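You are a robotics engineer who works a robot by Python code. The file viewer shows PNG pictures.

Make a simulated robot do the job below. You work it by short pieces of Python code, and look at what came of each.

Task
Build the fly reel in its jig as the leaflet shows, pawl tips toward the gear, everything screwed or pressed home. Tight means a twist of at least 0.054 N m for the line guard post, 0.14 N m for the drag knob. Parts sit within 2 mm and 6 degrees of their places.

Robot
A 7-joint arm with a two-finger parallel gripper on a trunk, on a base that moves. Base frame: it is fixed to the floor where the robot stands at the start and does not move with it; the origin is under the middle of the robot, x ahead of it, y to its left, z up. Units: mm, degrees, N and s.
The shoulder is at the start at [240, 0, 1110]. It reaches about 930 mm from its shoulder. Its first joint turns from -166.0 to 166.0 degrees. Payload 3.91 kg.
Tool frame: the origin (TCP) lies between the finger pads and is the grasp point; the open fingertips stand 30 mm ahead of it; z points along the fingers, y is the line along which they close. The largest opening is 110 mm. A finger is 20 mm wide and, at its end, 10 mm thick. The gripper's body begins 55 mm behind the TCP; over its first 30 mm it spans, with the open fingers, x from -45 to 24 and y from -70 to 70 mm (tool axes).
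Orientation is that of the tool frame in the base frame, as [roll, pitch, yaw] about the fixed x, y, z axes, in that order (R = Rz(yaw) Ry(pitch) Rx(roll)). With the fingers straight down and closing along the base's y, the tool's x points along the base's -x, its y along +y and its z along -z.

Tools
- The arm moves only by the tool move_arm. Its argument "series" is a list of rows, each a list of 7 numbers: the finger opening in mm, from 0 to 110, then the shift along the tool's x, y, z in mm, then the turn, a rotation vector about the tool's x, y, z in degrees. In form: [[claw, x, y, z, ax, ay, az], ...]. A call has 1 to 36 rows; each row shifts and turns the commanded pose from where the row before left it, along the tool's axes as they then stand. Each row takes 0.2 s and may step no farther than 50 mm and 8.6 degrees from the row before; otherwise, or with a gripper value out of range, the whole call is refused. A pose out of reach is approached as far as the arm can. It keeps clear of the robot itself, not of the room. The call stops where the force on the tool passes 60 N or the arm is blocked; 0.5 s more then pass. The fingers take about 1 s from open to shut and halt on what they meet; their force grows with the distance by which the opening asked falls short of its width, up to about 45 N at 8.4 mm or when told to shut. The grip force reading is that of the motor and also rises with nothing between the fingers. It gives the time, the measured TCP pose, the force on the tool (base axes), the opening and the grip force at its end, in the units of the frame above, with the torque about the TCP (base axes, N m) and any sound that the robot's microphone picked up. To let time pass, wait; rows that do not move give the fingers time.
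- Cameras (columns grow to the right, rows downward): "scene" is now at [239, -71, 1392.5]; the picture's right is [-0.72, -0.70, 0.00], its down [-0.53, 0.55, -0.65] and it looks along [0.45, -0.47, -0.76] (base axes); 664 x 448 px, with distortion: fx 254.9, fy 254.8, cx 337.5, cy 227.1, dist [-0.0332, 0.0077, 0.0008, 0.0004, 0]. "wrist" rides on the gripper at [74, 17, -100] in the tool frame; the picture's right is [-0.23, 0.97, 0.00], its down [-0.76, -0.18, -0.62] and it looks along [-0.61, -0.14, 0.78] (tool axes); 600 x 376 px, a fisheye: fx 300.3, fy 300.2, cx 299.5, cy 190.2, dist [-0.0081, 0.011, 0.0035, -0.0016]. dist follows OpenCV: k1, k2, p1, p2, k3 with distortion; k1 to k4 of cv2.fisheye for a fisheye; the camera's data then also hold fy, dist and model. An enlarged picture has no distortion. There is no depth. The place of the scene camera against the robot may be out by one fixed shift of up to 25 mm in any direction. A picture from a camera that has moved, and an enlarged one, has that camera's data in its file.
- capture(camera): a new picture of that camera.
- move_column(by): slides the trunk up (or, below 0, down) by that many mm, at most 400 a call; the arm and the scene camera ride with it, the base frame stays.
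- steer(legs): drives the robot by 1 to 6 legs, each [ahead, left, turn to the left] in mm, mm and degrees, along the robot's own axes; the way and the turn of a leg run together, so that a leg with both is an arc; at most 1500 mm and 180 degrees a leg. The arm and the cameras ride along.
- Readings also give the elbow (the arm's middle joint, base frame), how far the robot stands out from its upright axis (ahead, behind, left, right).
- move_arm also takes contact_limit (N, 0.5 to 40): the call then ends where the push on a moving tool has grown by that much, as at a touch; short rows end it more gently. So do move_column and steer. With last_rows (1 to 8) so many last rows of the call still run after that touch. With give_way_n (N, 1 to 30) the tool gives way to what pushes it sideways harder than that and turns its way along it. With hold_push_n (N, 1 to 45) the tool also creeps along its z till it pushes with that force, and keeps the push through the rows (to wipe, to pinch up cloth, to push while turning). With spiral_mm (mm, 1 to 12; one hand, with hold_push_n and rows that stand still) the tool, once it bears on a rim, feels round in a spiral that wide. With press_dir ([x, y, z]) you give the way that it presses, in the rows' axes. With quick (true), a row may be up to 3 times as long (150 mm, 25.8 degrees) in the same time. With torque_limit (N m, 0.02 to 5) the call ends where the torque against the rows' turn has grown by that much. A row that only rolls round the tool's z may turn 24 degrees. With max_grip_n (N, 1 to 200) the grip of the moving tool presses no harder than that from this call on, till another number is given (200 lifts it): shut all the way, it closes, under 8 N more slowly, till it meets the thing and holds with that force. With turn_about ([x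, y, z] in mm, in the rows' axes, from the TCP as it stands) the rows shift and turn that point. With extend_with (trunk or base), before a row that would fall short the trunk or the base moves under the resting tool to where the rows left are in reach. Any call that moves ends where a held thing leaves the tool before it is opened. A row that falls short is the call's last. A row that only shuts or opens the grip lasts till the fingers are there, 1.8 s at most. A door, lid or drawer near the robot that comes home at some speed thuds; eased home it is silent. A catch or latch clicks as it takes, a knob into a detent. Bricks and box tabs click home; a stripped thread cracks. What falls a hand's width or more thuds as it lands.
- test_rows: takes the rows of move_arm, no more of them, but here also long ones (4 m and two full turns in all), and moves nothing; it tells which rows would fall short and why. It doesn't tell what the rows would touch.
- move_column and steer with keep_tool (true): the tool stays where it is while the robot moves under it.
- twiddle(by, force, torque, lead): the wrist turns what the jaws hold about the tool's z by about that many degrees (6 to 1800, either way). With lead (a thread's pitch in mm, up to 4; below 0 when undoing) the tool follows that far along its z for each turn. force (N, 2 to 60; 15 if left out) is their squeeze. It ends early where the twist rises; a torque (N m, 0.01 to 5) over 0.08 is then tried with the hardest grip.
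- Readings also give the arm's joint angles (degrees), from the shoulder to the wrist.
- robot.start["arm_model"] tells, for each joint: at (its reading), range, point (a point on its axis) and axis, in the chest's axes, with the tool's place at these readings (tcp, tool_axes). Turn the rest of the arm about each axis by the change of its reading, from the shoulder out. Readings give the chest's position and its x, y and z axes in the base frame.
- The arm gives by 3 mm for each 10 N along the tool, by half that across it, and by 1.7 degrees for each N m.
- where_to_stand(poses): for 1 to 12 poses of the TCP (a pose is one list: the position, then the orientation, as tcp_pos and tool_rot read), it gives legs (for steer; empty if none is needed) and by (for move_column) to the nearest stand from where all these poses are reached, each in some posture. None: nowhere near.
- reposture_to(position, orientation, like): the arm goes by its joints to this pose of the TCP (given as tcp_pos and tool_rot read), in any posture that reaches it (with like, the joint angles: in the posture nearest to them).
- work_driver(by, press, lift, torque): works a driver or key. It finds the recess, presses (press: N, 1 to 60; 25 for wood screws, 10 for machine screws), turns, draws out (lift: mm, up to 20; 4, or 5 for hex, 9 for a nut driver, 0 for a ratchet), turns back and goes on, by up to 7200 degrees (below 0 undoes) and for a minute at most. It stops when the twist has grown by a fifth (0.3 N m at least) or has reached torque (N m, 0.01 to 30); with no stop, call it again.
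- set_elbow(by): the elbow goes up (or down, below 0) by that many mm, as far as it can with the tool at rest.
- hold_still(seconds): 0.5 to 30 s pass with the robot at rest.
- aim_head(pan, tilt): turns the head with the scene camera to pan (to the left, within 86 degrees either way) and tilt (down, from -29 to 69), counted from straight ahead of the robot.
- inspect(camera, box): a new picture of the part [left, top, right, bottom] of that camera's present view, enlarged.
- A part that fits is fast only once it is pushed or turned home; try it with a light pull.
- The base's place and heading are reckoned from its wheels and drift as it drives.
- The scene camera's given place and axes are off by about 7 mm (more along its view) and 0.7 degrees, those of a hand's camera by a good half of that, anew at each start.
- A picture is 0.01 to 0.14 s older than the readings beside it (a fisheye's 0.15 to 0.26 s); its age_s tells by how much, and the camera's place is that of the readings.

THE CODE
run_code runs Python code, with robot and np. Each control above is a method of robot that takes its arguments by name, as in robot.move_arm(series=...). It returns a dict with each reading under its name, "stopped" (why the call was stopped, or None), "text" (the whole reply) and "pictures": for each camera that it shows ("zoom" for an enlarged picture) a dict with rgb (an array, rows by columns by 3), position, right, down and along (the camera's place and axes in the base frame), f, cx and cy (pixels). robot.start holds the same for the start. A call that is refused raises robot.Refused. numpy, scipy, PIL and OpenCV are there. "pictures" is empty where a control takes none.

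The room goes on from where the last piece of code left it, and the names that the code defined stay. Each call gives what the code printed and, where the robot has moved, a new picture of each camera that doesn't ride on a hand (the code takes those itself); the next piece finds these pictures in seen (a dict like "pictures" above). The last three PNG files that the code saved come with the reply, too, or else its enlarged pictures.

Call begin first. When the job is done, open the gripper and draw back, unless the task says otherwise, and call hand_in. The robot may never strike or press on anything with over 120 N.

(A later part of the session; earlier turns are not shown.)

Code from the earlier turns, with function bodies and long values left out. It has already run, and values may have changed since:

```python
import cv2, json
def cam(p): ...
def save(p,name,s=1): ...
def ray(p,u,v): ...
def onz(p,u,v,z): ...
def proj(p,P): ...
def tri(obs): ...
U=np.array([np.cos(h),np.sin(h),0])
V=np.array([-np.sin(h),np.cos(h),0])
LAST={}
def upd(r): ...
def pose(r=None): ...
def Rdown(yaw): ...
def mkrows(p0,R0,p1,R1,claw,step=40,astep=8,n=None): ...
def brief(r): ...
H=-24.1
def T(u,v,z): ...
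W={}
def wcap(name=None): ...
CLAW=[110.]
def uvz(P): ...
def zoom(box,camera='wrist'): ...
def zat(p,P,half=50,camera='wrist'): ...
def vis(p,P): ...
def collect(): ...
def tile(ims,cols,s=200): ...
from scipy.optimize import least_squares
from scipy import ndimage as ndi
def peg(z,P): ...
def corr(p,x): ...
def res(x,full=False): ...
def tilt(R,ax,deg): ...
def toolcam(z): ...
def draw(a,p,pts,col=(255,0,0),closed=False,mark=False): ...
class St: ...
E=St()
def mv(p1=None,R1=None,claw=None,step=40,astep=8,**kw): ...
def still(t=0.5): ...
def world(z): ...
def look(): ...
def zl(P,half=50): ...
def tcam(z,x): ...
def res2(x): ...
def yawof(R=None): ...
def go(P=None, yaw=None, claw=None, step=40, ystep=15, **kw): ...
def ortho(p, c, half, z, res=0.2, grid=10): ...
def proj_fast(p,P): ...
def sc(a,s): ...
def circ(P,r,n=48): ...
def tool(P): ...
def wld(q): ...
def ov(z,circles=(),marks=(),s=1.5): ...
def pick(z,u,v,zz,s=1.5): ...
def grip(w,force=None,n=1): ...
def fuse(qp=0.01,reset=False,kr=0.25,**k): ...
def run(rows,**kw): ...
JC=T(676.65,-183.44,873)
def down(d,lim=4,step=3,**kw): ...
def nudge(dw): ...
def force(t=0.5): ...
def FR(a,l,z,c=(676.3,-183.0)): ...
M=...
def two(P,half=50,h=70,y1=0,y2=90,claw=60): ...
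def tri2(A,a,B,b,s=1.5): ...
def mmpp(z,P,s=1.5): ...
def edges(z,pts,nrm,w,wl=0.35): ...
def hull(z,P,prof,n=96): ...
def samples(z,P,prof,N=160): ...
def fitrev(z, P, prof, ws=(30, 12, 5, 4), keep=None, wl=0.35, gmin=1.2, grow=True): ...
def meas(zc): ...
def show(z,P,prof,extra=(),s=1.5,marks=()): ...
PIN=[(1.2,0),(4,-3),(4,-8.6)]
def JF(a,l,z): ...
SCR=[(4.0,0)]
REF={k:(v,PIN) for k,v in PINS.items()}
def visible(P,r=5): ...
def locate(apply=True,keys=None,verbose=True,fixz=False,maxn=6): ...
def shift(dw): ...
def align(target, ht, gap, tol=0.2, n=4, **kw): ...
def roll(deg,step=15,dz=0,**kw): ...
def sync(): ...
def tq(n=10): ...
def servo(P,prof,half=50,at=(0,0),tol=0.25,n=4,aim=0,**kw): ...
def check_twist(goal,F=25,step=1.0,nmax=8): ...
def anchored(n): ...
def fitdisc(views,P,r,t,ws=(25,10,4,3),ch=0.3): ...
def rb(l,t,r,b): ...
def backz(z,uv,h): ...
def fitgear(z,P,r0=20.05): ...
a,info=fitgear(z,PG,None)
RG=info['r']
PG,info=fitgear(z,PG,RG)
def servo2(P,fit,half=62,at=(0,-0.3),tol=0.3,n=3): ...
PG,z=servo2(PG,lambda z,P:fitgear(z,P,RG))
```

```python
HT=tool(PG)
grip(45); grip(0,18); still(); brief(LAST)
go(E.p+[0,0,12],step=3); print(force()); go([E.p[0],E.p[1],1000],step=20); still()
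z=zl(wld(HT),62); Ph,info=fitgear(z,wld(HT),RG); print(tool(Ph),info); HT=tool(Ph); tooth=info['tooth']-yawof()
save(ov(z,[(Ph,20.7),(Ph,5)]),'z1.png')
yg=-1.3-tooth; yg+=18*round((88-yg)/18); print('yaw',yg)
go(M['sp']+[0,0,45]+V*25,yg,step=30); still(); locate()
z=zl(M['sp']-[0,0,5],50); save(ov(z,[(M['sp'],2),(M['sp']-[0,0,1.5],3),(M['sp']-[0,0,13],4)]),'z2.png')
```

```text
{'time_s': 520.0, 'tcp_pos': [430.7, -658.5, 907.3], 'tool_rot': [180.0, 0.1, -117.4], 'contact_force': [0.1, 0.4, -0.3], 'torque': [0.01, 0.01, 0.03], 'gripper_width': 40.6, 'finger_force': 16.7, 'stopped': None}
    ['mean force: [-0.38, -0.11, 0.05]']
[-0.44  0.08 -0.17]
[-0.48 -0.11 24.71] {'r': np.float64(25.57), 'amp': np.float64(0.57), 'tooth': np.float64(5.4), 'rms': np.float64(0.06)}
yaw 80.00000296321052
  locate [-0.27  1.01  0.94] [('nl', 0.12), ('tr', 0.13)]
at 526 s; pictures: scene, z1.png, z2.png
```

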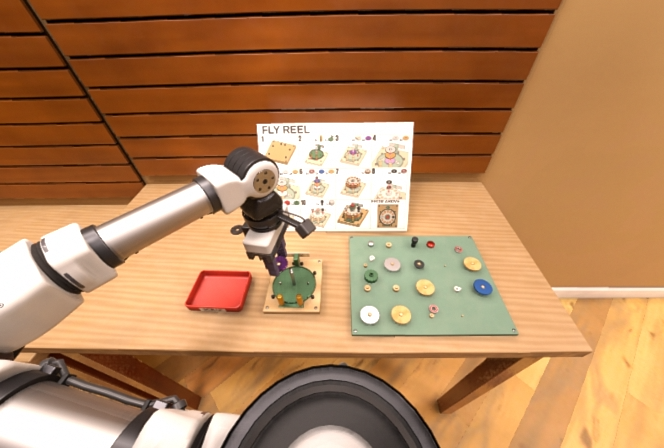

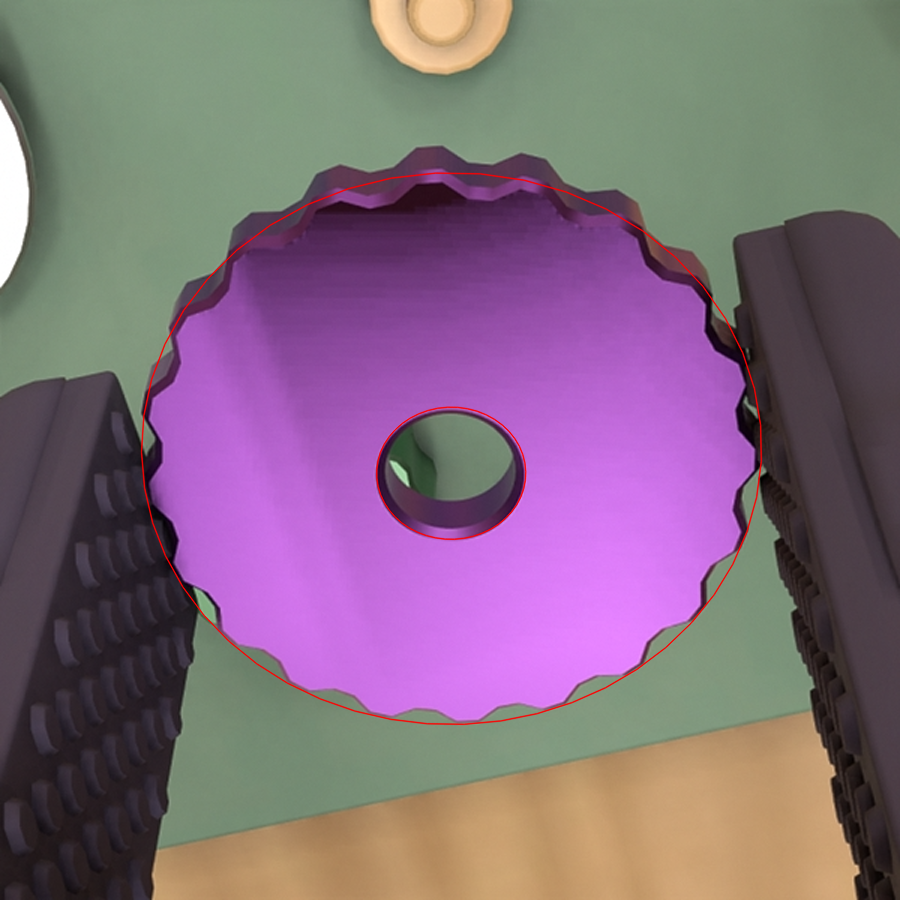

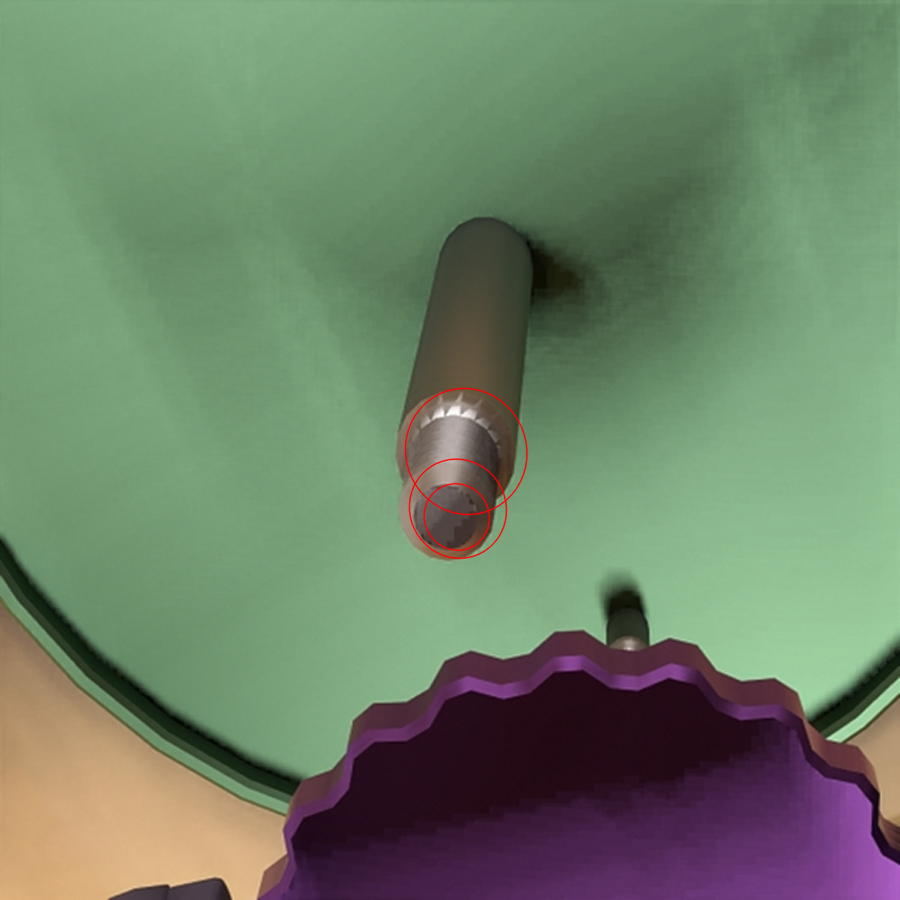

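```python
M['sp']=pick(z,447,517,940.9); print(uvz(M['sp']))
HB=HT+[0,0,5]
def locate(apply=True,keys=None,verbose=True,fixz=False,maxn=6,dbg=False):
    obs=[];bad=[]
    for k,(P,pr) in REF.items():
        if (keys and k not in keys) or not visible(P,3) or len(obs)>=maxn: continue
        z=zl(P-[0,0,4 if pr is PIN else 0],30); best=None
        for ws in ((45,16,6,4),(20,8,4,4)):
            Q,info=fitrev(z,P,pr,ws=ws,wl=1)
            if best is None or info['inl']>best[1]['inl']: best=(Q,info)
        Q,info=best
        if info['inl']>85 and -0.5<info['grow']<0.3:
            o=np.array([0,0,-5. if pr is PIN else 0]); obs.append((k,P+o,Q+o,z['position']))
        else: bad.append((k,info['inl'],float(info['grow'])))
    if not obs: print('no refs',bad); return None
    while True:
        A=np.zeros((3,3));b=np.zeros(3)
        for k,P,Q,c in obs:
            d=(Q-c)/np.linalg.norm(Q-c); Mx=np.eye(3)-np.outer(d,d); A+=Mx/0.2**2; b+=Mx@(Q-P)/0.2**2
        A[2,2]+=1/(0.01 if fixz else 0.6)**2
        off=np.linalg.solve(A,b)
        er=[round(float(np.linalg.norm(np.cross(P+off-c,(Q-c)/np.linalg.norm(Q-c)))),2) for k,P,Q,c in obs]
        if max(er)>0.7 and len(obs)>2: obs.pop(int(np.argmax(er)))
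        else: break
    if verbose: print('  locate',uvz(off),[(o[0],e) for o,e in zip(obs,er)],bad if dbg else '')
    if apply: E.p=E.p-off; E.vp=0.02
    return off
align(M['sp'],HB,2,n=2,tol=0.3,dbg=True)
z=zl(wld(HT),30); save(ov(z,[(M['sp'],2,(0,255,255)),(wld(HT),5)]),'z1.png')
```

```text
[ 676.83 -183.21  940.9 ]
  locate [ 0.39 -0.58 -0.02] [('fr', 0.1), ('tr', 0.1)] [('tl', 44, -0.13), ('snl', 111, -0.55), ('sfr', 118, -0.53)]
  locate [ 0.56 -0.68 -0.01] [('fr', 0.1), ('tr', 0.1)] [('tl', 48, -0.41), ('snl', 113, -0.54), ('sfr', 122, -0.54)]
align err [ 0.66 -0.78 -0.05]
at 529 s; pictures: scene, z1.png
```

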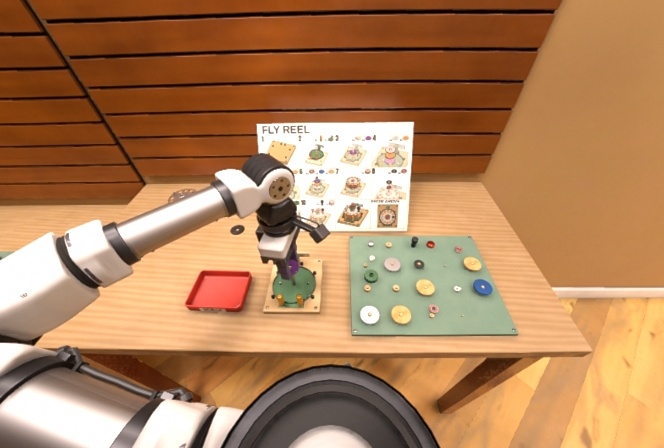

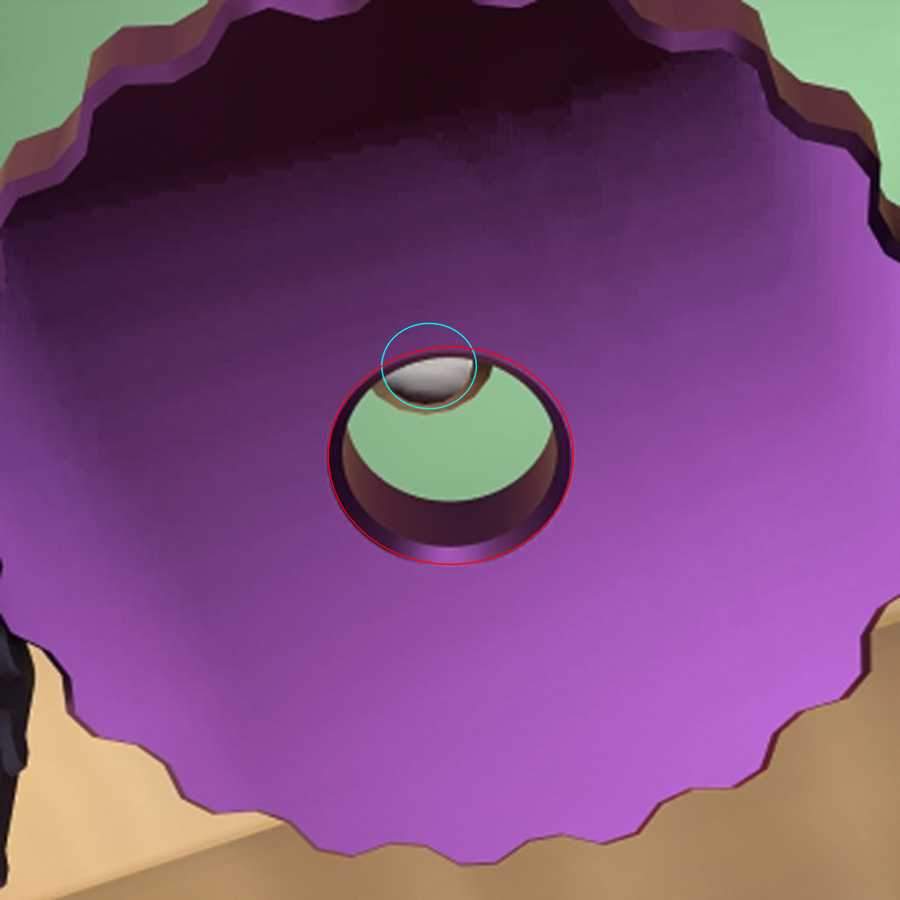

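```python
SCR[0]=(3.6,0)
align(M['sp'],HB,2,n=4,tol=0.35)
r=down(8,3,2); print(r['stopped'],force()); locate(); e=M['sp']-wld(HB); print('err',uvz(e))
if np.linalg.norm(e[:2])>0.45: shift(e*[1,1,0]); still(); locate(); print('err',uvz(M['sp']-wld(HB)))
r=down(14,3,2); print(r['stopped'],force()); locate(); print('err',uvz(M['sp']-wld(HB)))
z=zl(wld(HT),60); save(ov(z,[(M['sp'],2,(0,255,255)),(wld(HT),5)]),'z1.png')
```

```text
locate [-0.82  0.29  0.18] [('fr', 0.17), ('tr', 0.11), ('snl', 0.2), ('sfr', 0.1)] 
  locate [0.28 0.35 0.29] [('fr', 0.16), ('tr', 0.1), ('snl', 0.18), ('sfr', 0.07)] 
  locate [ 0.26 -0.1  -0.08] [('fr', 0.15), ('tr', 0.12), ('snl', 0.14), ('sfr', 0.08)] 
align err [ 0.29 -0.1  -0.15]
None [ 0.85  0.2  -0.07]
  locate [-0.2   0.02 -0.24] [('fr', 0.15), ('tr', 0.13), ('snl', 0.16), ('sfr', 0.1)] 
err [ 0.09 -0.09  5.49]
None [-0.07  0.19  0.15]
  locate [-0.05  0.2  -0.18] [('fr', 0.25), ('tr', 0.07), ('snl', 0.27), ('sfr', 0.4)] 
err [ 0.11  0.12 19.22]
at 537 s; pictures: scene, z1.png
```

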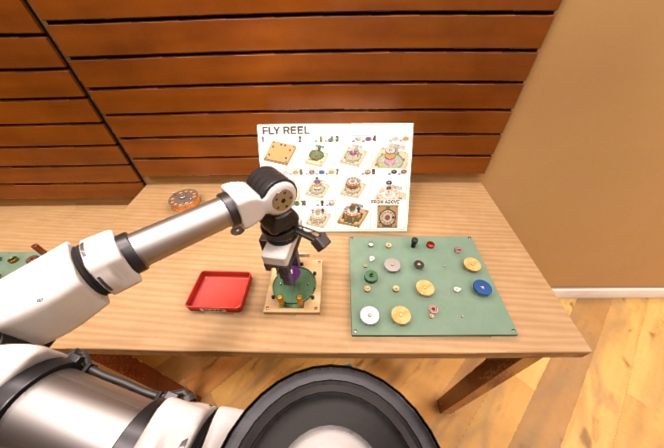

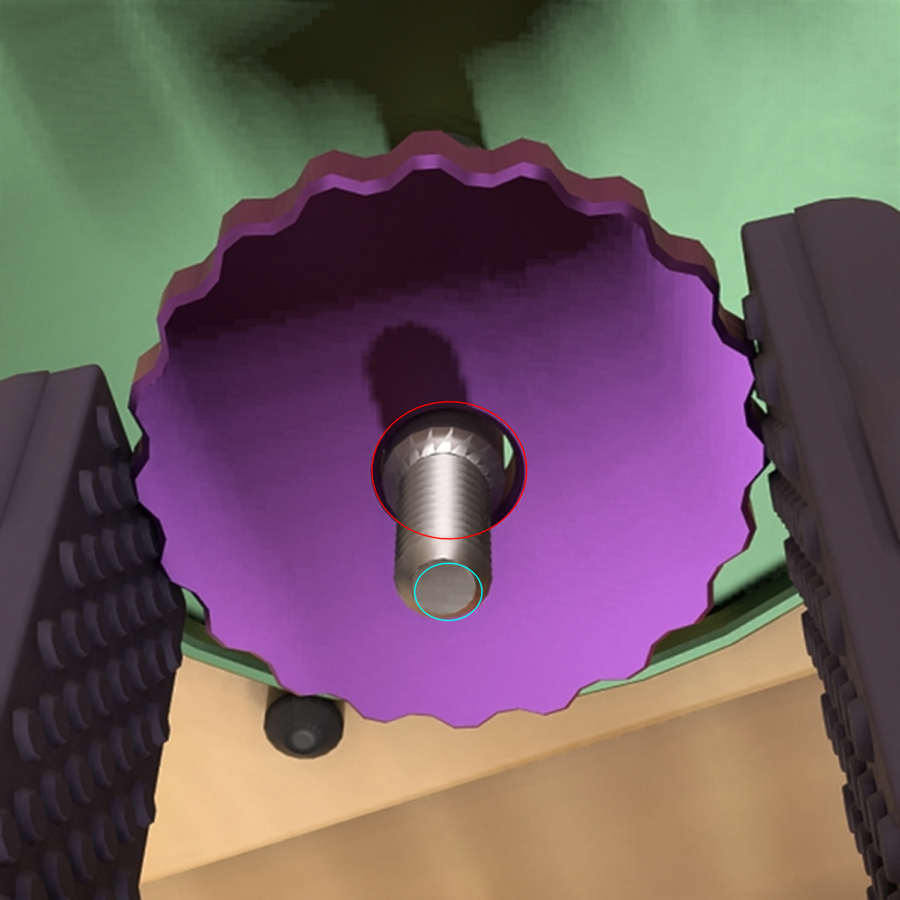

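```python
r=down(48,4,3); print(r['stopped'],force()); locate(); print('bottom',uvz(wld(HB)),'tip',wld([0,0,30])[2])
z=zl(wld(HT),80); save(ov(z,[(M['sp'],2,(0,255,255)),(wld(HT),5)]),'z1.png')
```

```text
stopped in row 16: the force on the tool changed by as much as was asked; the commanded pose now lies on the row's line, as far along as the tool got [ 0.36 -0.29  0.22]
  locate [-0.06 -0.43  1.22] [('nr', 0.22), ('fr', 0.26), ('tr', 0.16)] 
bottom [ 676.78 -182.91  878.07] tip 877.779871752479
at 541 s; pictures: scene, z1.png
```

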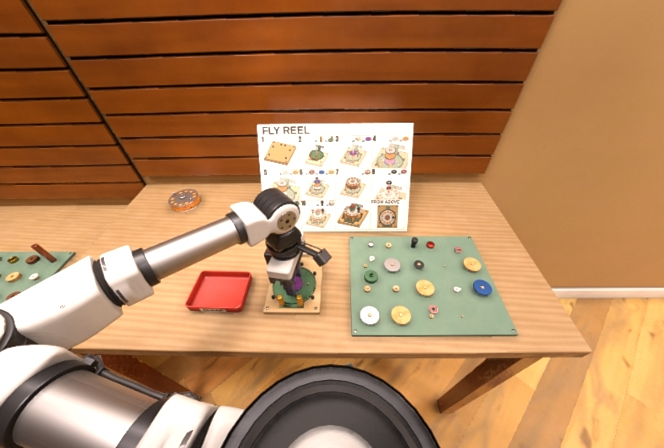

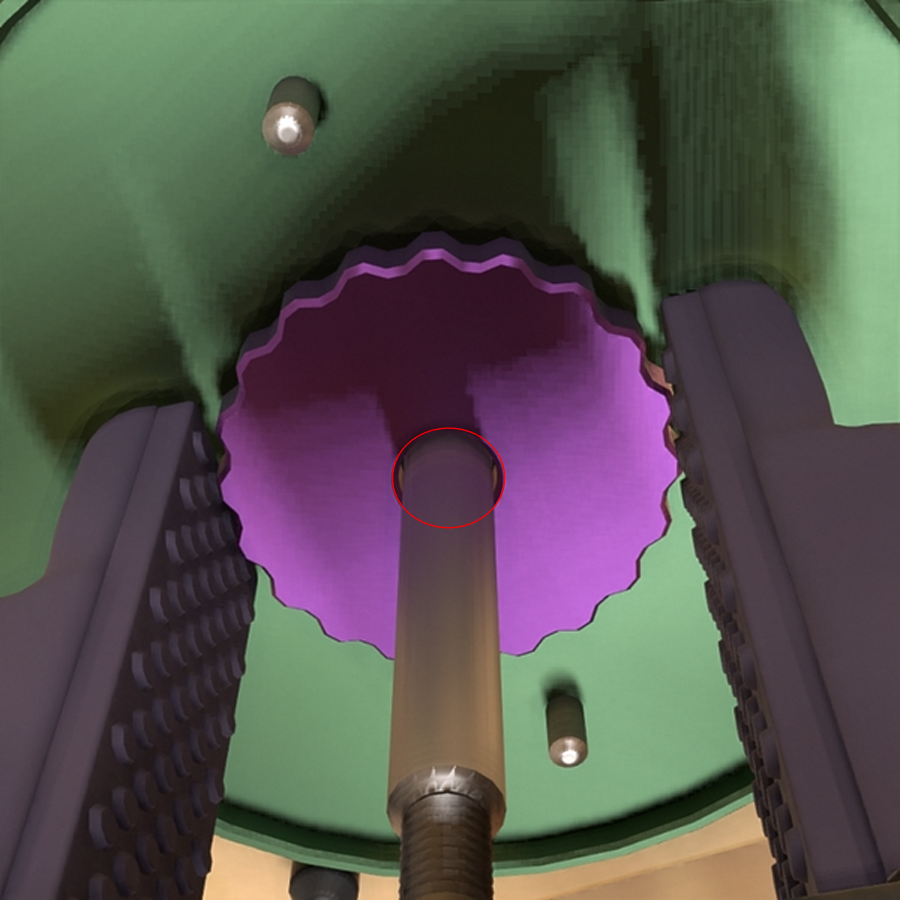

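```python
print(uvz(pick(z,288,131,884.8)),uvz(pick(z,569,757,884.8)))
grip(47); go([E.p[0],E.p[1],985],step=15); still(); locate()
z=zl(JC+[0,0,10],70); W['g3']=z; save(ov(z,[(M['sp'],2),(M['pinL'],1),(M['pinR'],1)]),'z1.png')
print(fitgear(z,T(676.8,-183,883),RG))
A,B=two(T(656.9,-569.8,875),35,60,0,90,claw=40); save(np.hstack([A['rgb'],B['rgb']]),'z2.png')
```

```text
[ 676.11 -215.89  884.8 ] [ 677.39 -149.96  884.8 ]
  locate [0.31 0.28 0.39] [('fr', 0.1), ('tr', 0.2), ('sfr', 0.11)] 
(array([ 542.12, -443.29,  883.  ]), {'r': np.float64(23.2), 'amp': np.float64(0.56), 'tooth': np.float64(-1.6), 'rms': np.float64(0.15)})
at 552 s; pictures: scene, z1.png, z2.png
```

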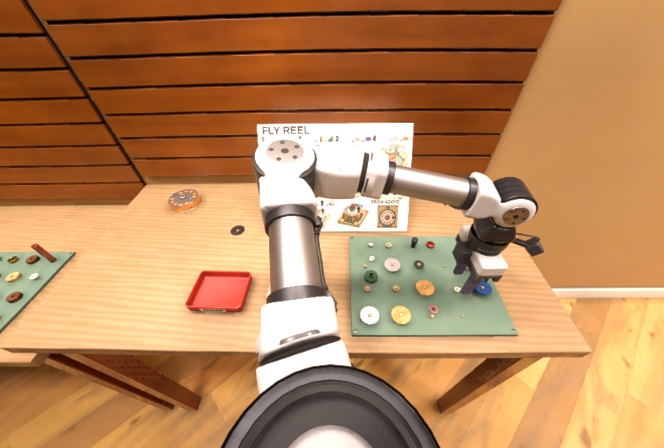

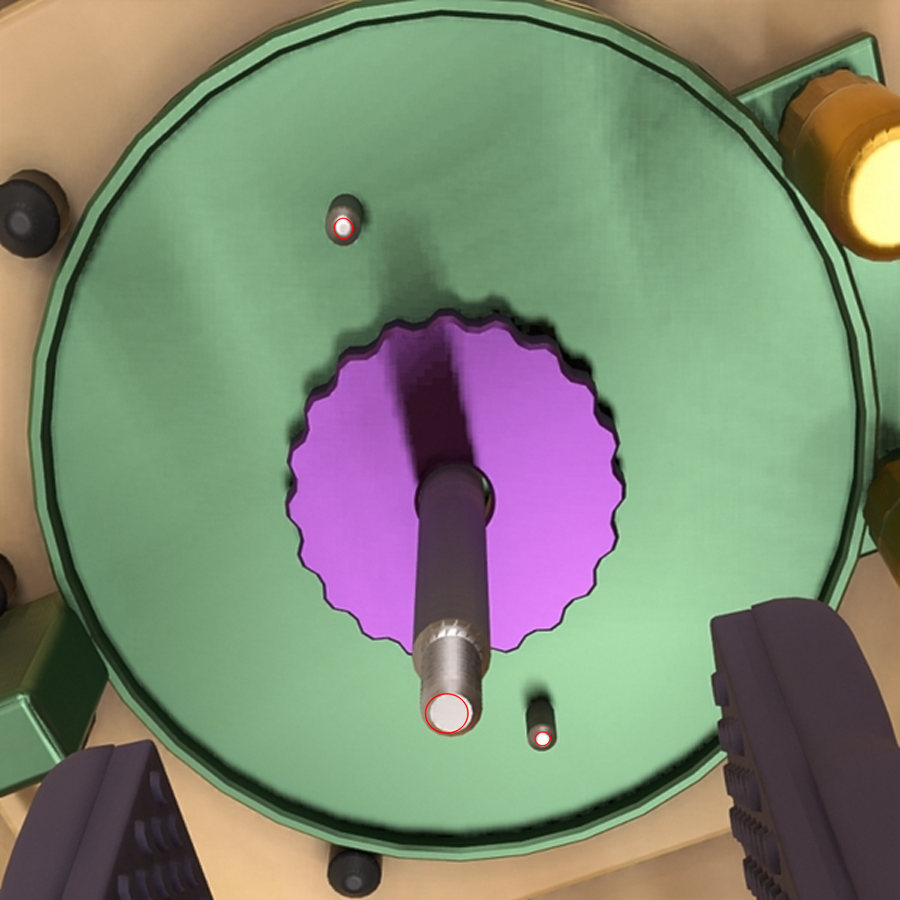

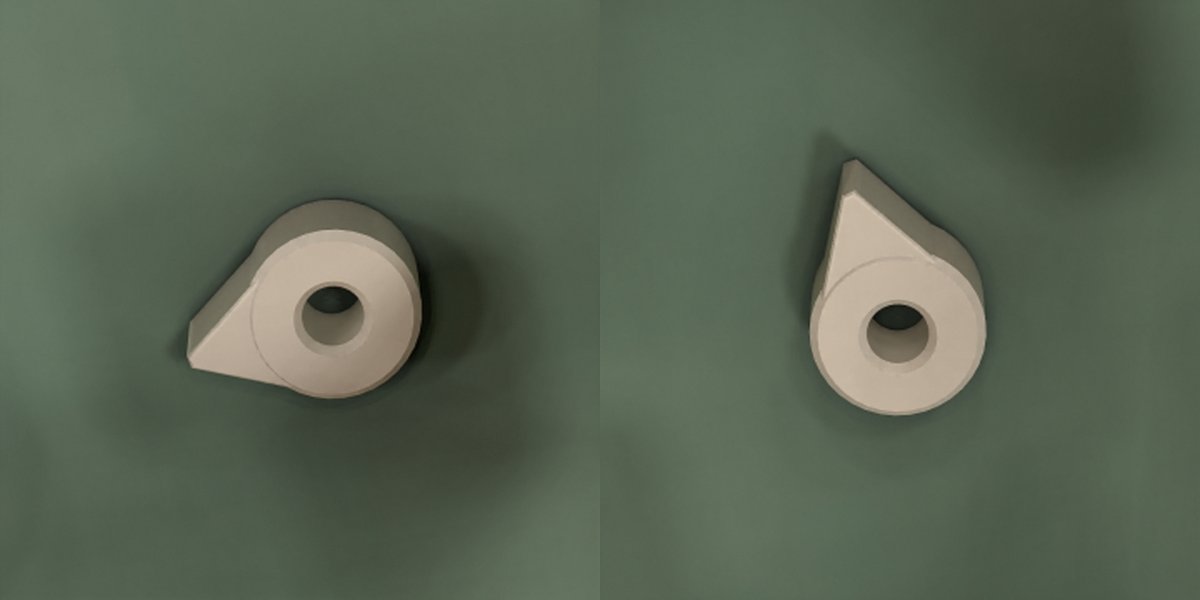

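```python
PW=tri2(A,(332.5,320),B,(297.5,338),1); TP=tri2(A,(190,364),B,(251,193),1)
for Z,c,t in((A,(332.5,320),(190,364)),(B,(297.5,338),(251,193))):
    d=uvz(onz(Z,*t,PW[2])-onz(Z,*c,PW[2])); print(np.hypot(*d[:2]),np.degrees(np.arctan2(d[1],d[0])))
print('dia',176*mmpp(B,PW,1),'hole',62*mmpp(B,PW,1))
ims=[]
for Z,c in((A,(332.5,320)),(B,(297.5,338))):
    P=onz(Z,*c,PW[2]); ims.append(ov(Z,[(P,2.6),(P-[0,0,.5],6),(P-[0,0,6],5.7,(0,0,255))],s=1))
save(np.hstack(ims),'t.png')
```

```text
[ 657.73 -567.66  875.09] [0.36, 0.36]
[ 658.68 -578.82  874.88] [0.5, 0.5]
11.105356362159387 -84.88495348984172
11.341550202738448 -85.88663212880044
dia 13.009040539822237 hole 4.582730190164652
at 552 s; pictures: t.png
```

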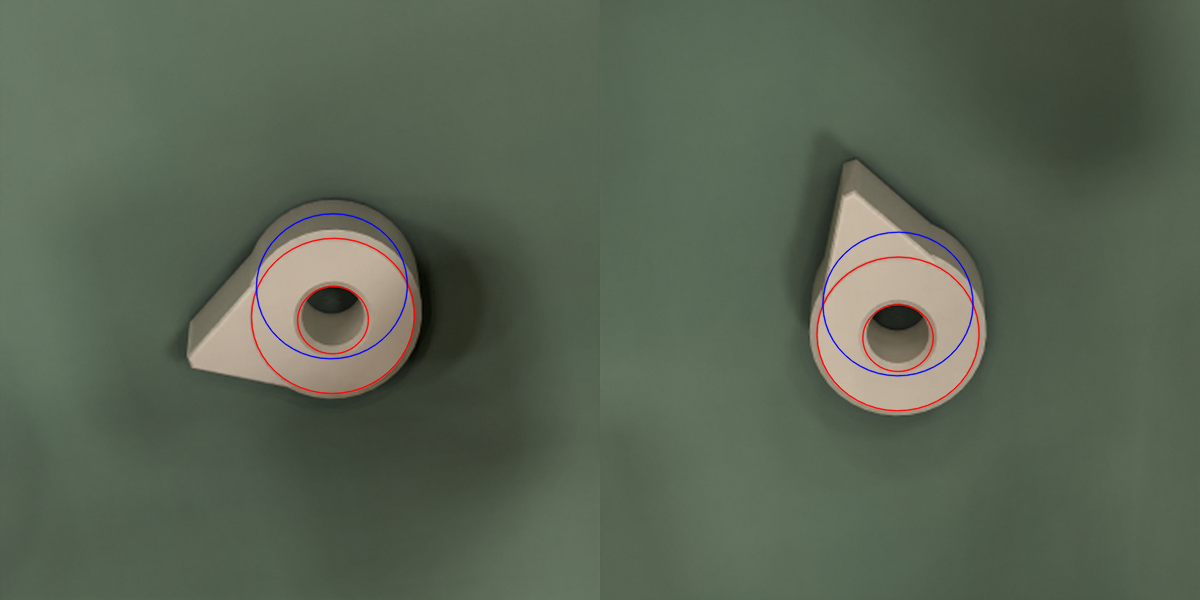

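```python
PAWL=[(6.0,0),(6.5,-0.5),(6.5,-6),(6.0,-6.5)]
def fitpawl(z,P,tipdir,ws=(25,10,4,4)):
    td=U*np.cos(np.radians(tipdir))+V*np.sin(np.radians(tipdir))
    return fitrev(z,P,PAWL,ws=ws,keep=lambda S,uv:(S@td)<2.5,wl=0.3,grow=False)
def tipang(z,P):
    # direction of the tip from the light top face
    im=ortho(z,uvz(P)[:2],14,P[2],0.05,grid=0); return im
PW[2]=875.5
go([PW[0],PW[1],920],94.6,claw=24,step=10); PW,z=servo2(PW,lambda z,P:fitpawl(z,P,-85.4),half=35,n=2)
go([E.p[0],E.p[1],903],step=6); r=down(8,2,1); print(r['stopped'],'tips at',wld([0,0,30])[2],force())
zt=E.p[2]
nudge([0,0,1.0]); PW[2]=zt-30+6.5
PW,z=servo2(PW,lambda z,P:fitpawl(z,P,-85.4),half=35,n=3,tol=0.4); print(force())
save(show(z,PW,PAWL,[(PW,2.8)]),'z1.png')
```

```text
servo [ 0.03 -0.44 44.78] {'inl': 104, 'n': 106, 'grow': np.float64(0.0)}
stopped in row 6: the force on the tool changed by as much as was asked; the commanded pose now lies on the row's line, as far along as the tool got tips at 870.5000029243253 [ 0.65 -0.24  0.05]
  servo [ 0.84 -0.73 24.5 ] {'inl': 103, 'n': 107, 'grow': np.float64(0.0)}
  servo [-0.34  0.31 24.57] {'inl': 106, 'n': 107, 'grow': np.float64(0.0)}
  servo [ 0.66 -0.65 24.71] {'inl': 106, 'n': 107, 'grow': np.float64(0.0)}
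[ 0.   -0.67  0.07]
at 561 s; pictures: scene, z1.png
```

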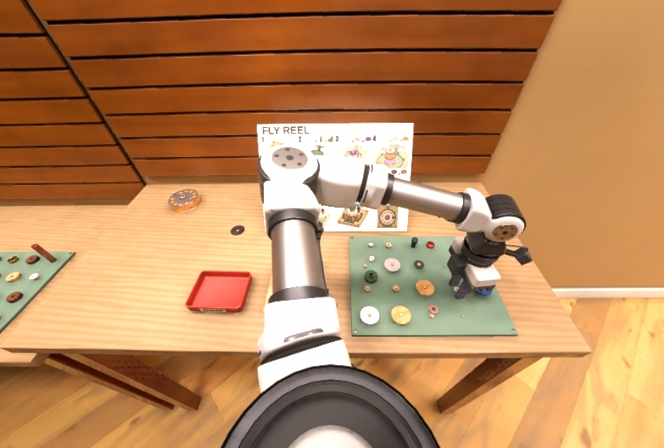

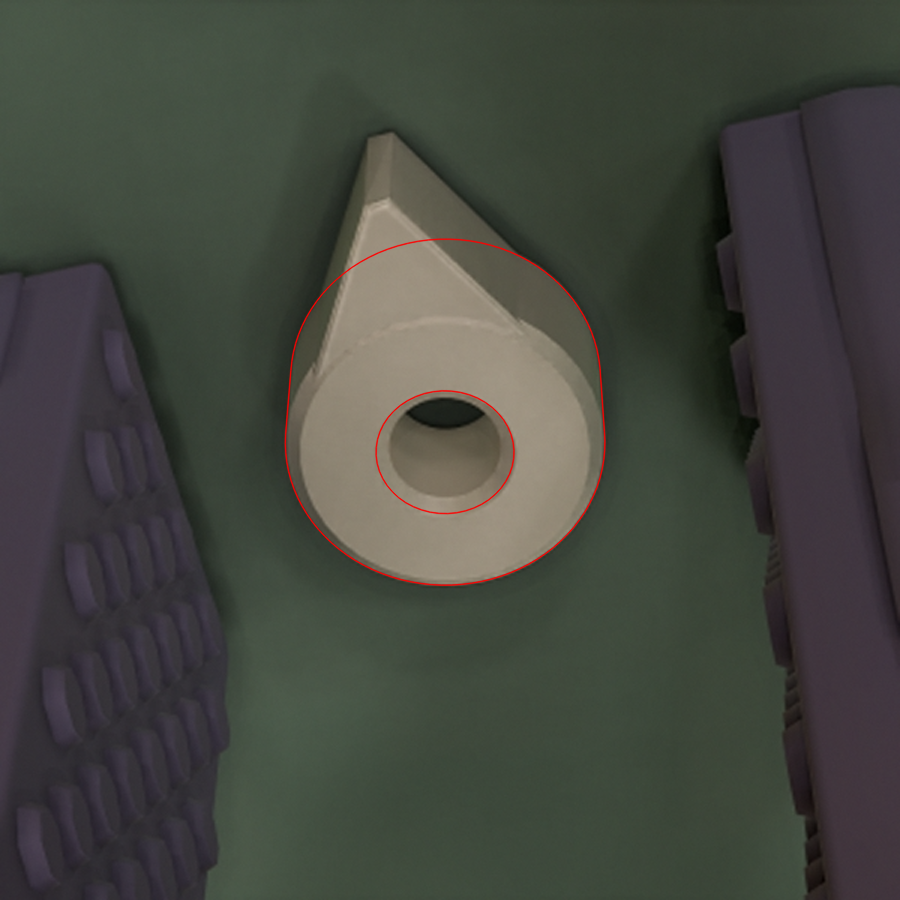

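```python
def shift(dw):
    dw=np.array(dw,float); L=np.linalg.norm(dw[:2])
    if L>1e-6: dw[:2]*=max(0.5*L,L-0.35)/L
    v=E.R.T@dw; c=CLAW[0]
    if np.linalg.norm(v)<1.5:
        return run([[c,float(v[0]),float(v[1]),float(v[2]-1.5),0,0,0],[c,0,0,1.5,0,0,0]])
    return run([[c,*map(float,v),0,0,0]])
HT=tool(PW)
grip(17); grip(0,14); still(); brief(LAST)
go(E.p+[0,0,12],step=4); go([E.p[0],E.p[1],985],step=20)
go([M['pinL'][0],M['pinL'][1],985],88.7,step=30); go([M['pinL'][0],M['pinL'][1],940],88.7,step=12); still(); locate()
z=zl(wld(HT+[0,0,8]),45); save(ov(z,[(wld(HT),2.8),(wld(HT),6),(M['pinL'],1)],[wld(HT+[11.3,0,0])]),'z1.png')
```

```text
{'time_s': 563.2, 'tcp_pos': [367.4, -785.9, 902.3], 'tool_rot': [-179.9, 0.3, -109.4], 'contact_force': [0.7, 0.5, -0.4], 'torque': [0.03, -0.02, 0.0], 'gripper_width': 12.6, 'finger_force': 12.3, 'stopped': None}
    ['mean force: [-0.05, 0.14, -0.37]']
  locate [0.32 0.93 1.3 ] [('nl', 0.22), ('tr', 0.22)]
at 570 s; pictures: scene, z1.png
```

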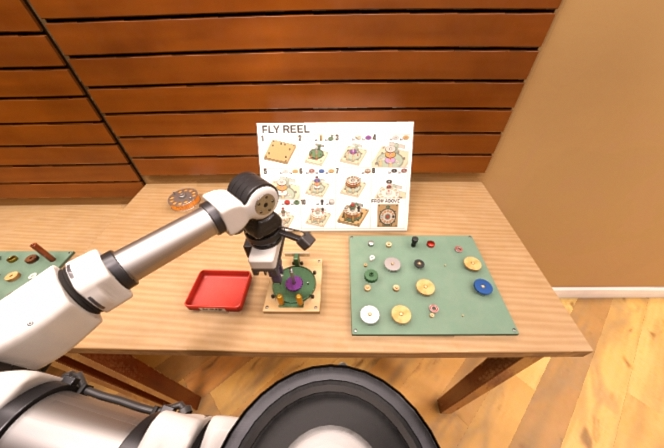

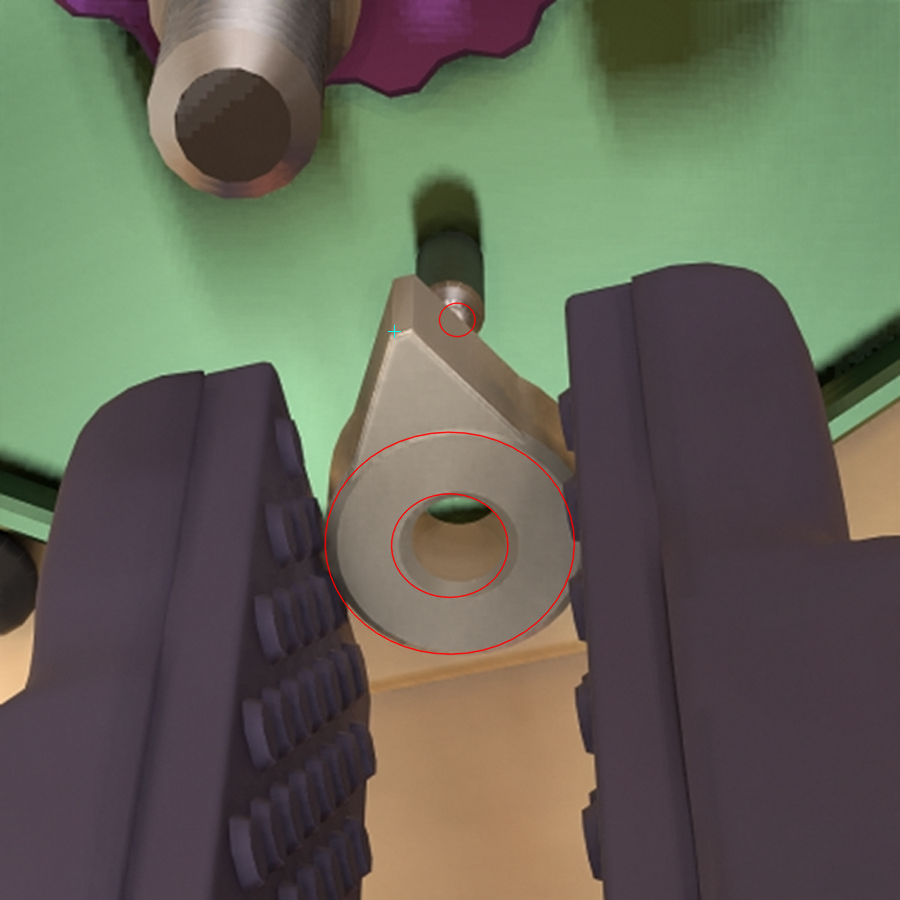

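```python
Ph=pick(z,459,545,wld(HT)[2]); d=uvz(pick(z,402,332,wld(HT)[2])-Ph); HT=tool(Ph); print(HT,'tip dir',np.degrees(np.arctan2(d[1],d[0])))
print('pin',uvz(pick(z,452,315,884.8)),uvz(M['pinL']),'spindle',uvz(pick(z,233,125,940.9)))
M['pinL']=T(677.35,-150.1,884.8); M['pinR']=T(675.9,-215.9,884.8)
HB=HT+[0,0,6.5]
align(M['pinL'],HB,2,n=5,tol=0.25)
z=zl(wld(HT+[0,0,5]),45); save(ov(z,[(wld(HT),2.8),(M['pinL'],1),(M['sp'],2)],[wld(HT+[11.3,0,0])]),'z1.png')
r=down(12,3,1); print(r['stopped'],force()); locate(); print('bottom',uvz(wld(HB)))
z=zl(wld(HT+[0,0,5]),45); save(ov(z,[(wld(HT),2.8),(M['pinL'],1),(M['sp'],2)],[wld(HT+[11.3,0,0])]),'z2.png')
```

```text
[ 0.6  -0.18 24.71] tip dir -90.62593318511917
pin [ 677.24 -150.48  884.8 ] [ 677.05 -150.16  884.8 ] spindle [ 676.47 -183.4   940.9 ]
  locate [-0.77 -0.21  0.05] [('nl', 0.05), ('tr', 0.01), ('snl', 0.05)] 
  locate [ 0.46 -0.14 -0.04] [('nl', 0.03), ('tr', 0.03)] 
  locate [-0.27  0.35 -0.44] [('nl', 0.06), ('tr', 0.1), ('snl', 0.07)] 
  locate [ 0.71  0.14 -0.38] [('nl', 0.07), ('tr', 0.07), ('snl', 0.02)] 
  locate [-0.56  0.21  0.41] [('nl', 0.04), ('tr', 0.09), ('snl', 0.05)] 
align err [-0.25  0.28  0.39]
stopped in row 11: the force on the tool changed by as much as was asked; the commanded pose now lies on the row's line, as far along as the tool got [-0.11  0.07  0.24]
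  locate [-0.65  0.3   0.67] [('nl', 0.07), ('tr', 0.11), ('snl', 0.08)] 
bottom [ 678.25 -150.68  877.22]
at 580 s; pictures: scene, z1.png, z2.png
```

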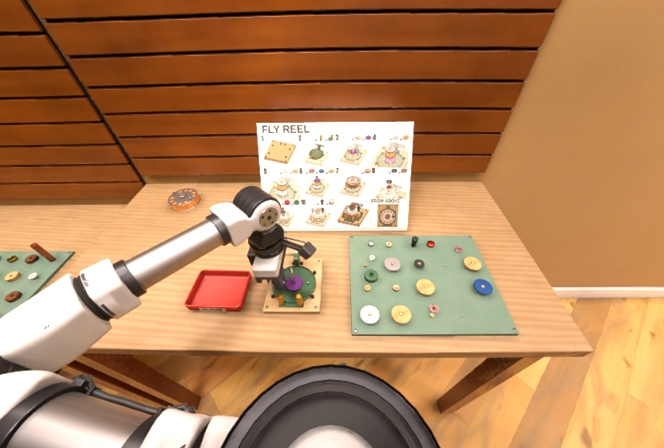

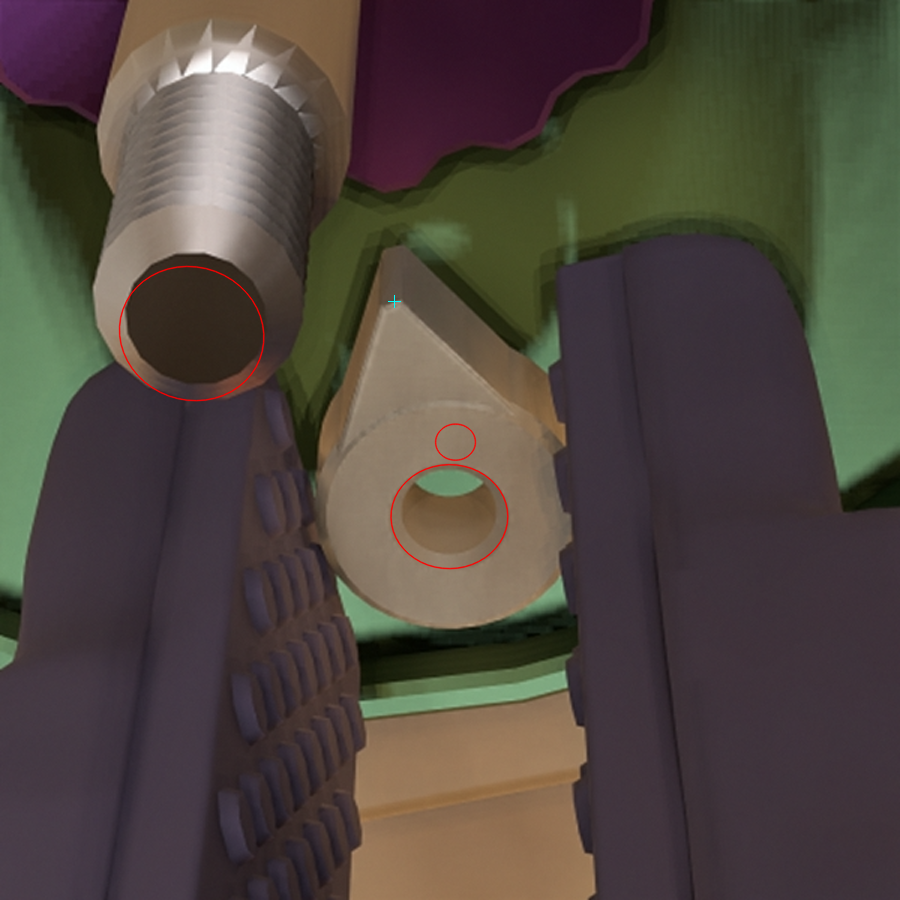

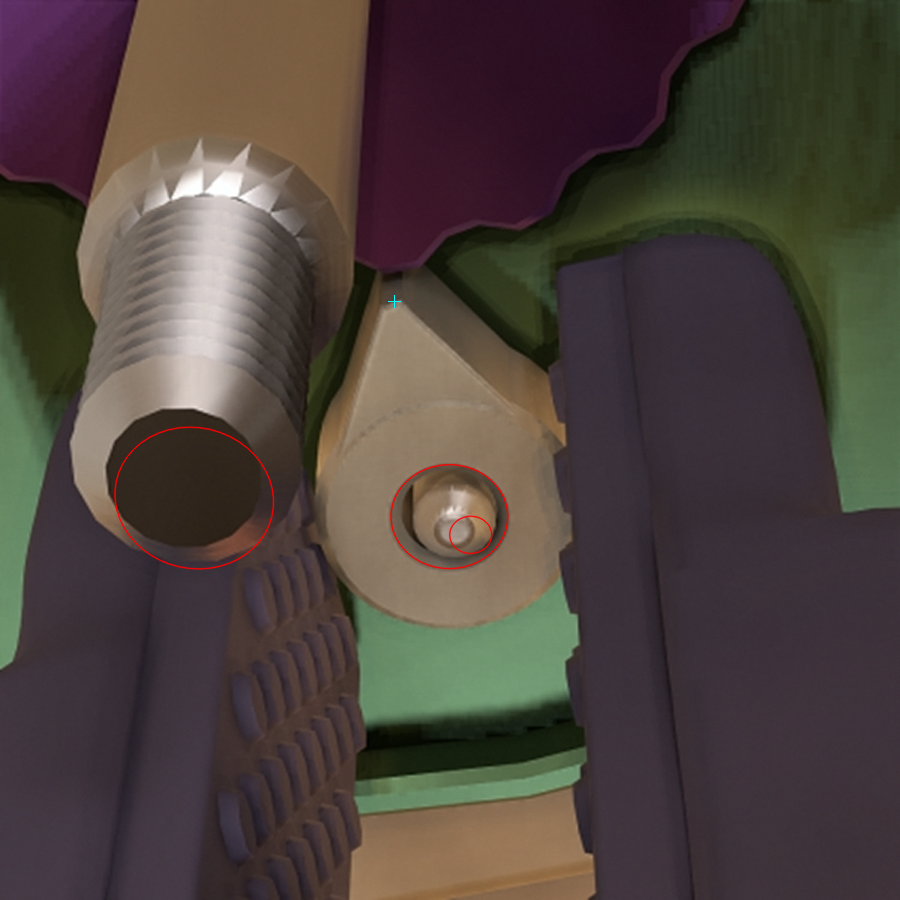

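```python
r=run([[CLAW[0],0,0,0,0,0,0]]*6,hold_push_n=8); brief(r)
nudge([0,0,2.0]); print(force())
grip(18); go(E.p+[0,0,15],step=5); go([E.p[0],E.p[1],985],step=20); 
go(T(676.7,-183,990),88.7,claw=50); still(); locate()
z=zl(JC+[0,0,10],70); save(ov(z,[(M['sp'],2),(M['pinL'],1),(M['pinR'],1)]),'z1.png'); zg=z
A,B=two(T(752.6,-376.2,876),35,60,90,180,claw=30); save(np.hstack([A['rgb'],B['rgb']]),'z2.png')
```

```text
{'time_s': 581.0, 'tcp_pos': [557.5, -412.6, 908.8], 'tool_rot': [180.0, 0.1, -115.1], 'contact_force': [-0.1, 0.0, 7.2], 'torque': [-0.02, 0.01, 0.02], 'gripper_width': 12.6, 'finger_force': 12.9, 'stopped': None}
    ['mean force: [-0.32, 0.19, 7.37]', "joints allow a turn about the tool's z of: [120.0, -220.0]"]
[-0.32  0.58  2.67]
  locate [ 1.01 -0.17  1.3 ] [('fr', 0.35), ('fl', 0.37), ('tr', 0.16), ('sfr', 0.23)]
at 593 s; pictures: scene, z1.png, z2.png
```

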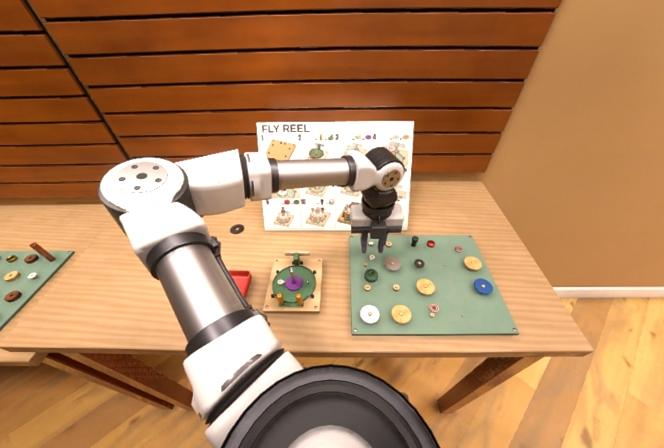

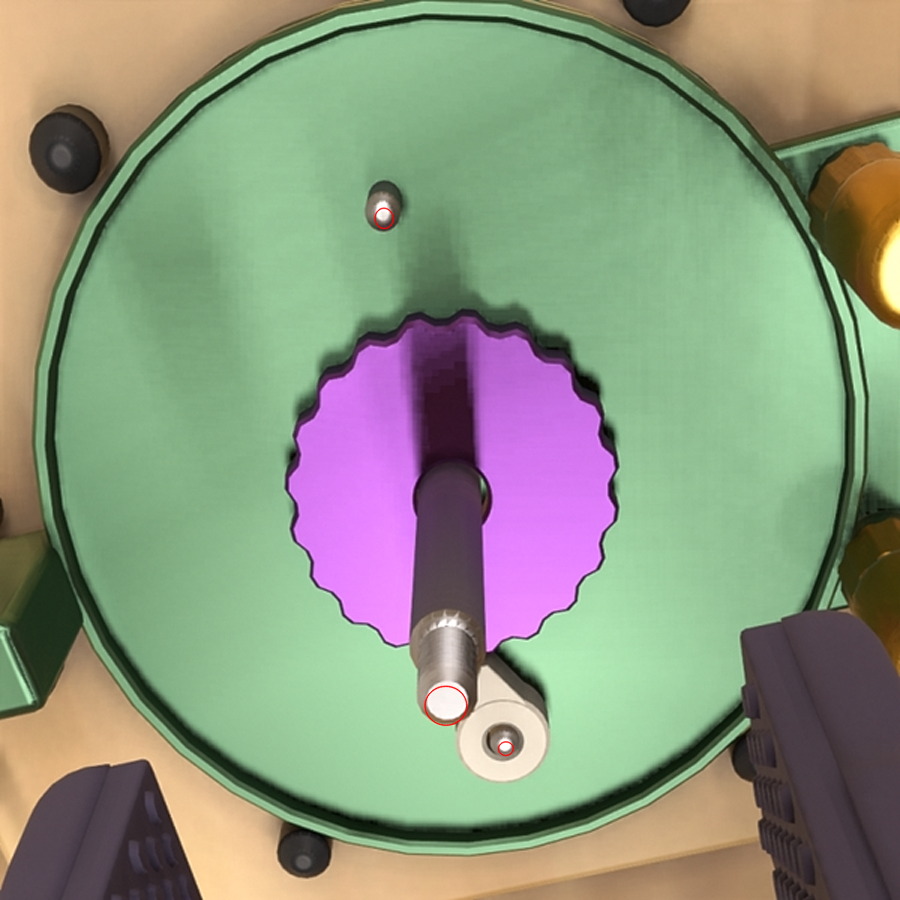

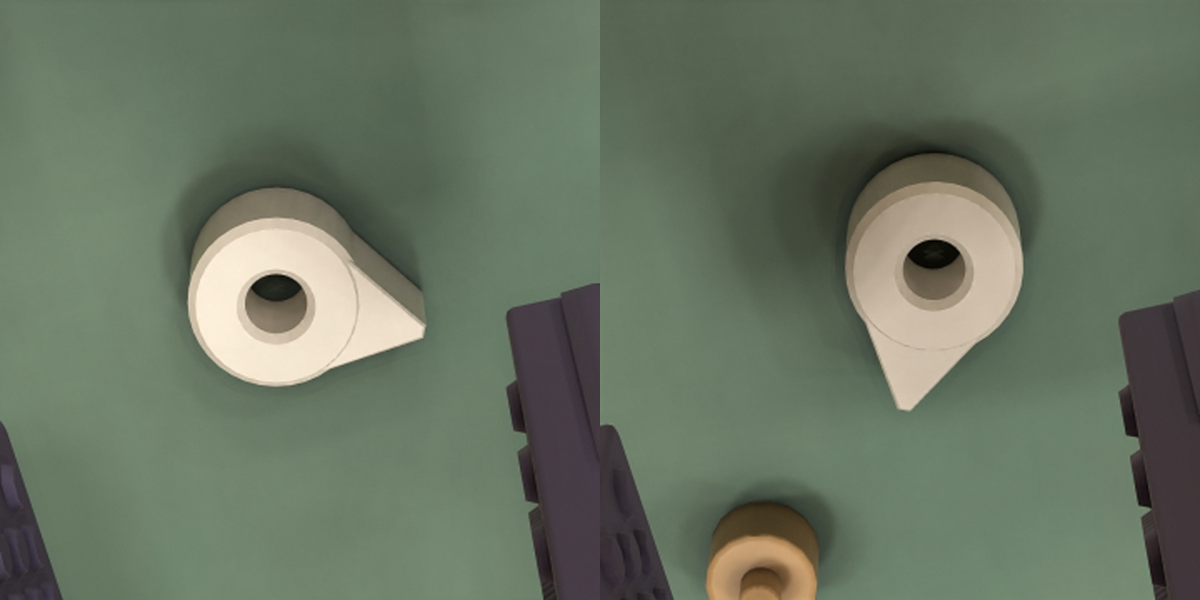

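```python
PW=tri2(A,(276.5,306),B,(334.5,272),1); ds=[]
for Z,c,t in((A,(276.5,306),(424,332)),(B,(334.5,272),(304,409))):
    d=uvz(onz(Z,*t,876)-onz(Z,*c,876)); ds.append(np.degrees(np.arctan2(d[1],d[0]))%360); print(np.hypot(*d[:2]),ds[-1])
td=float(np.mean(ds)); PW=onz(B,334.5,272,876); print('peg',uvz(onz(B,162,582,877)))
go([PW[0],PW[1],920],td,claw=24,step=10); PW,z=servo2(PW,lambda z,P:fitpawl(z,P,td),half=35,n=2)
go([E.p[0],E.p[1],903],step=6); r=down(8,2,1); print(r['stopped'],'tips at',wld([0,0,30])[2],force())
zt=E.p[2]
nudge([0,0,1.0]); PW[2]=zt-30+6.5
PW,z=servo2(PW,lambda z,P:fitpawl(z,P,td),half=35,n=3,tol=0.5); print(force())
save(show(z,PW,PAWL,[(PW,2.8)]),'z1.png')
```

```text
[ 754.59 -378.49  876.99] [1.2, 1.2]
11.07781387273082 156.57895554095597
10.923892524710629 155.6699647626275
peg [ 733.6 -360.8  877. ]
  servo [ 0.11  0.12 44.27] {'inl': 107, 'n': 107, 'grow': np.float64(0.0)}
  servo [-0.32 -0.89 44.45] {'inl': 106, 'n': 107, 'grow': np.float64(0.0)}
stopped in row 7: the force on the tool changed by as much as was asked; the commanded pose now lies on the row's line, as far along as the tool got tips at 870.200000292433 [0.24 0.23 0.12]
  servo [-0.51 -0.88 24.5 ] {'inl': 107, 'n': 107, 'grow': np.float64(0.0)}
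  servo [-0.14  0.42 24.32] {'inl': 107, 'n': 107, 'grow': np.float64(0.0)}
  servo [ 0.39 -1.04 24.3 ] {'inl': 107, 'n': 107, 'grow': np.float64(0.0)}
[-0.13 -0.34 -0.17]
at 603 s; pictures: scene, z1.png
```

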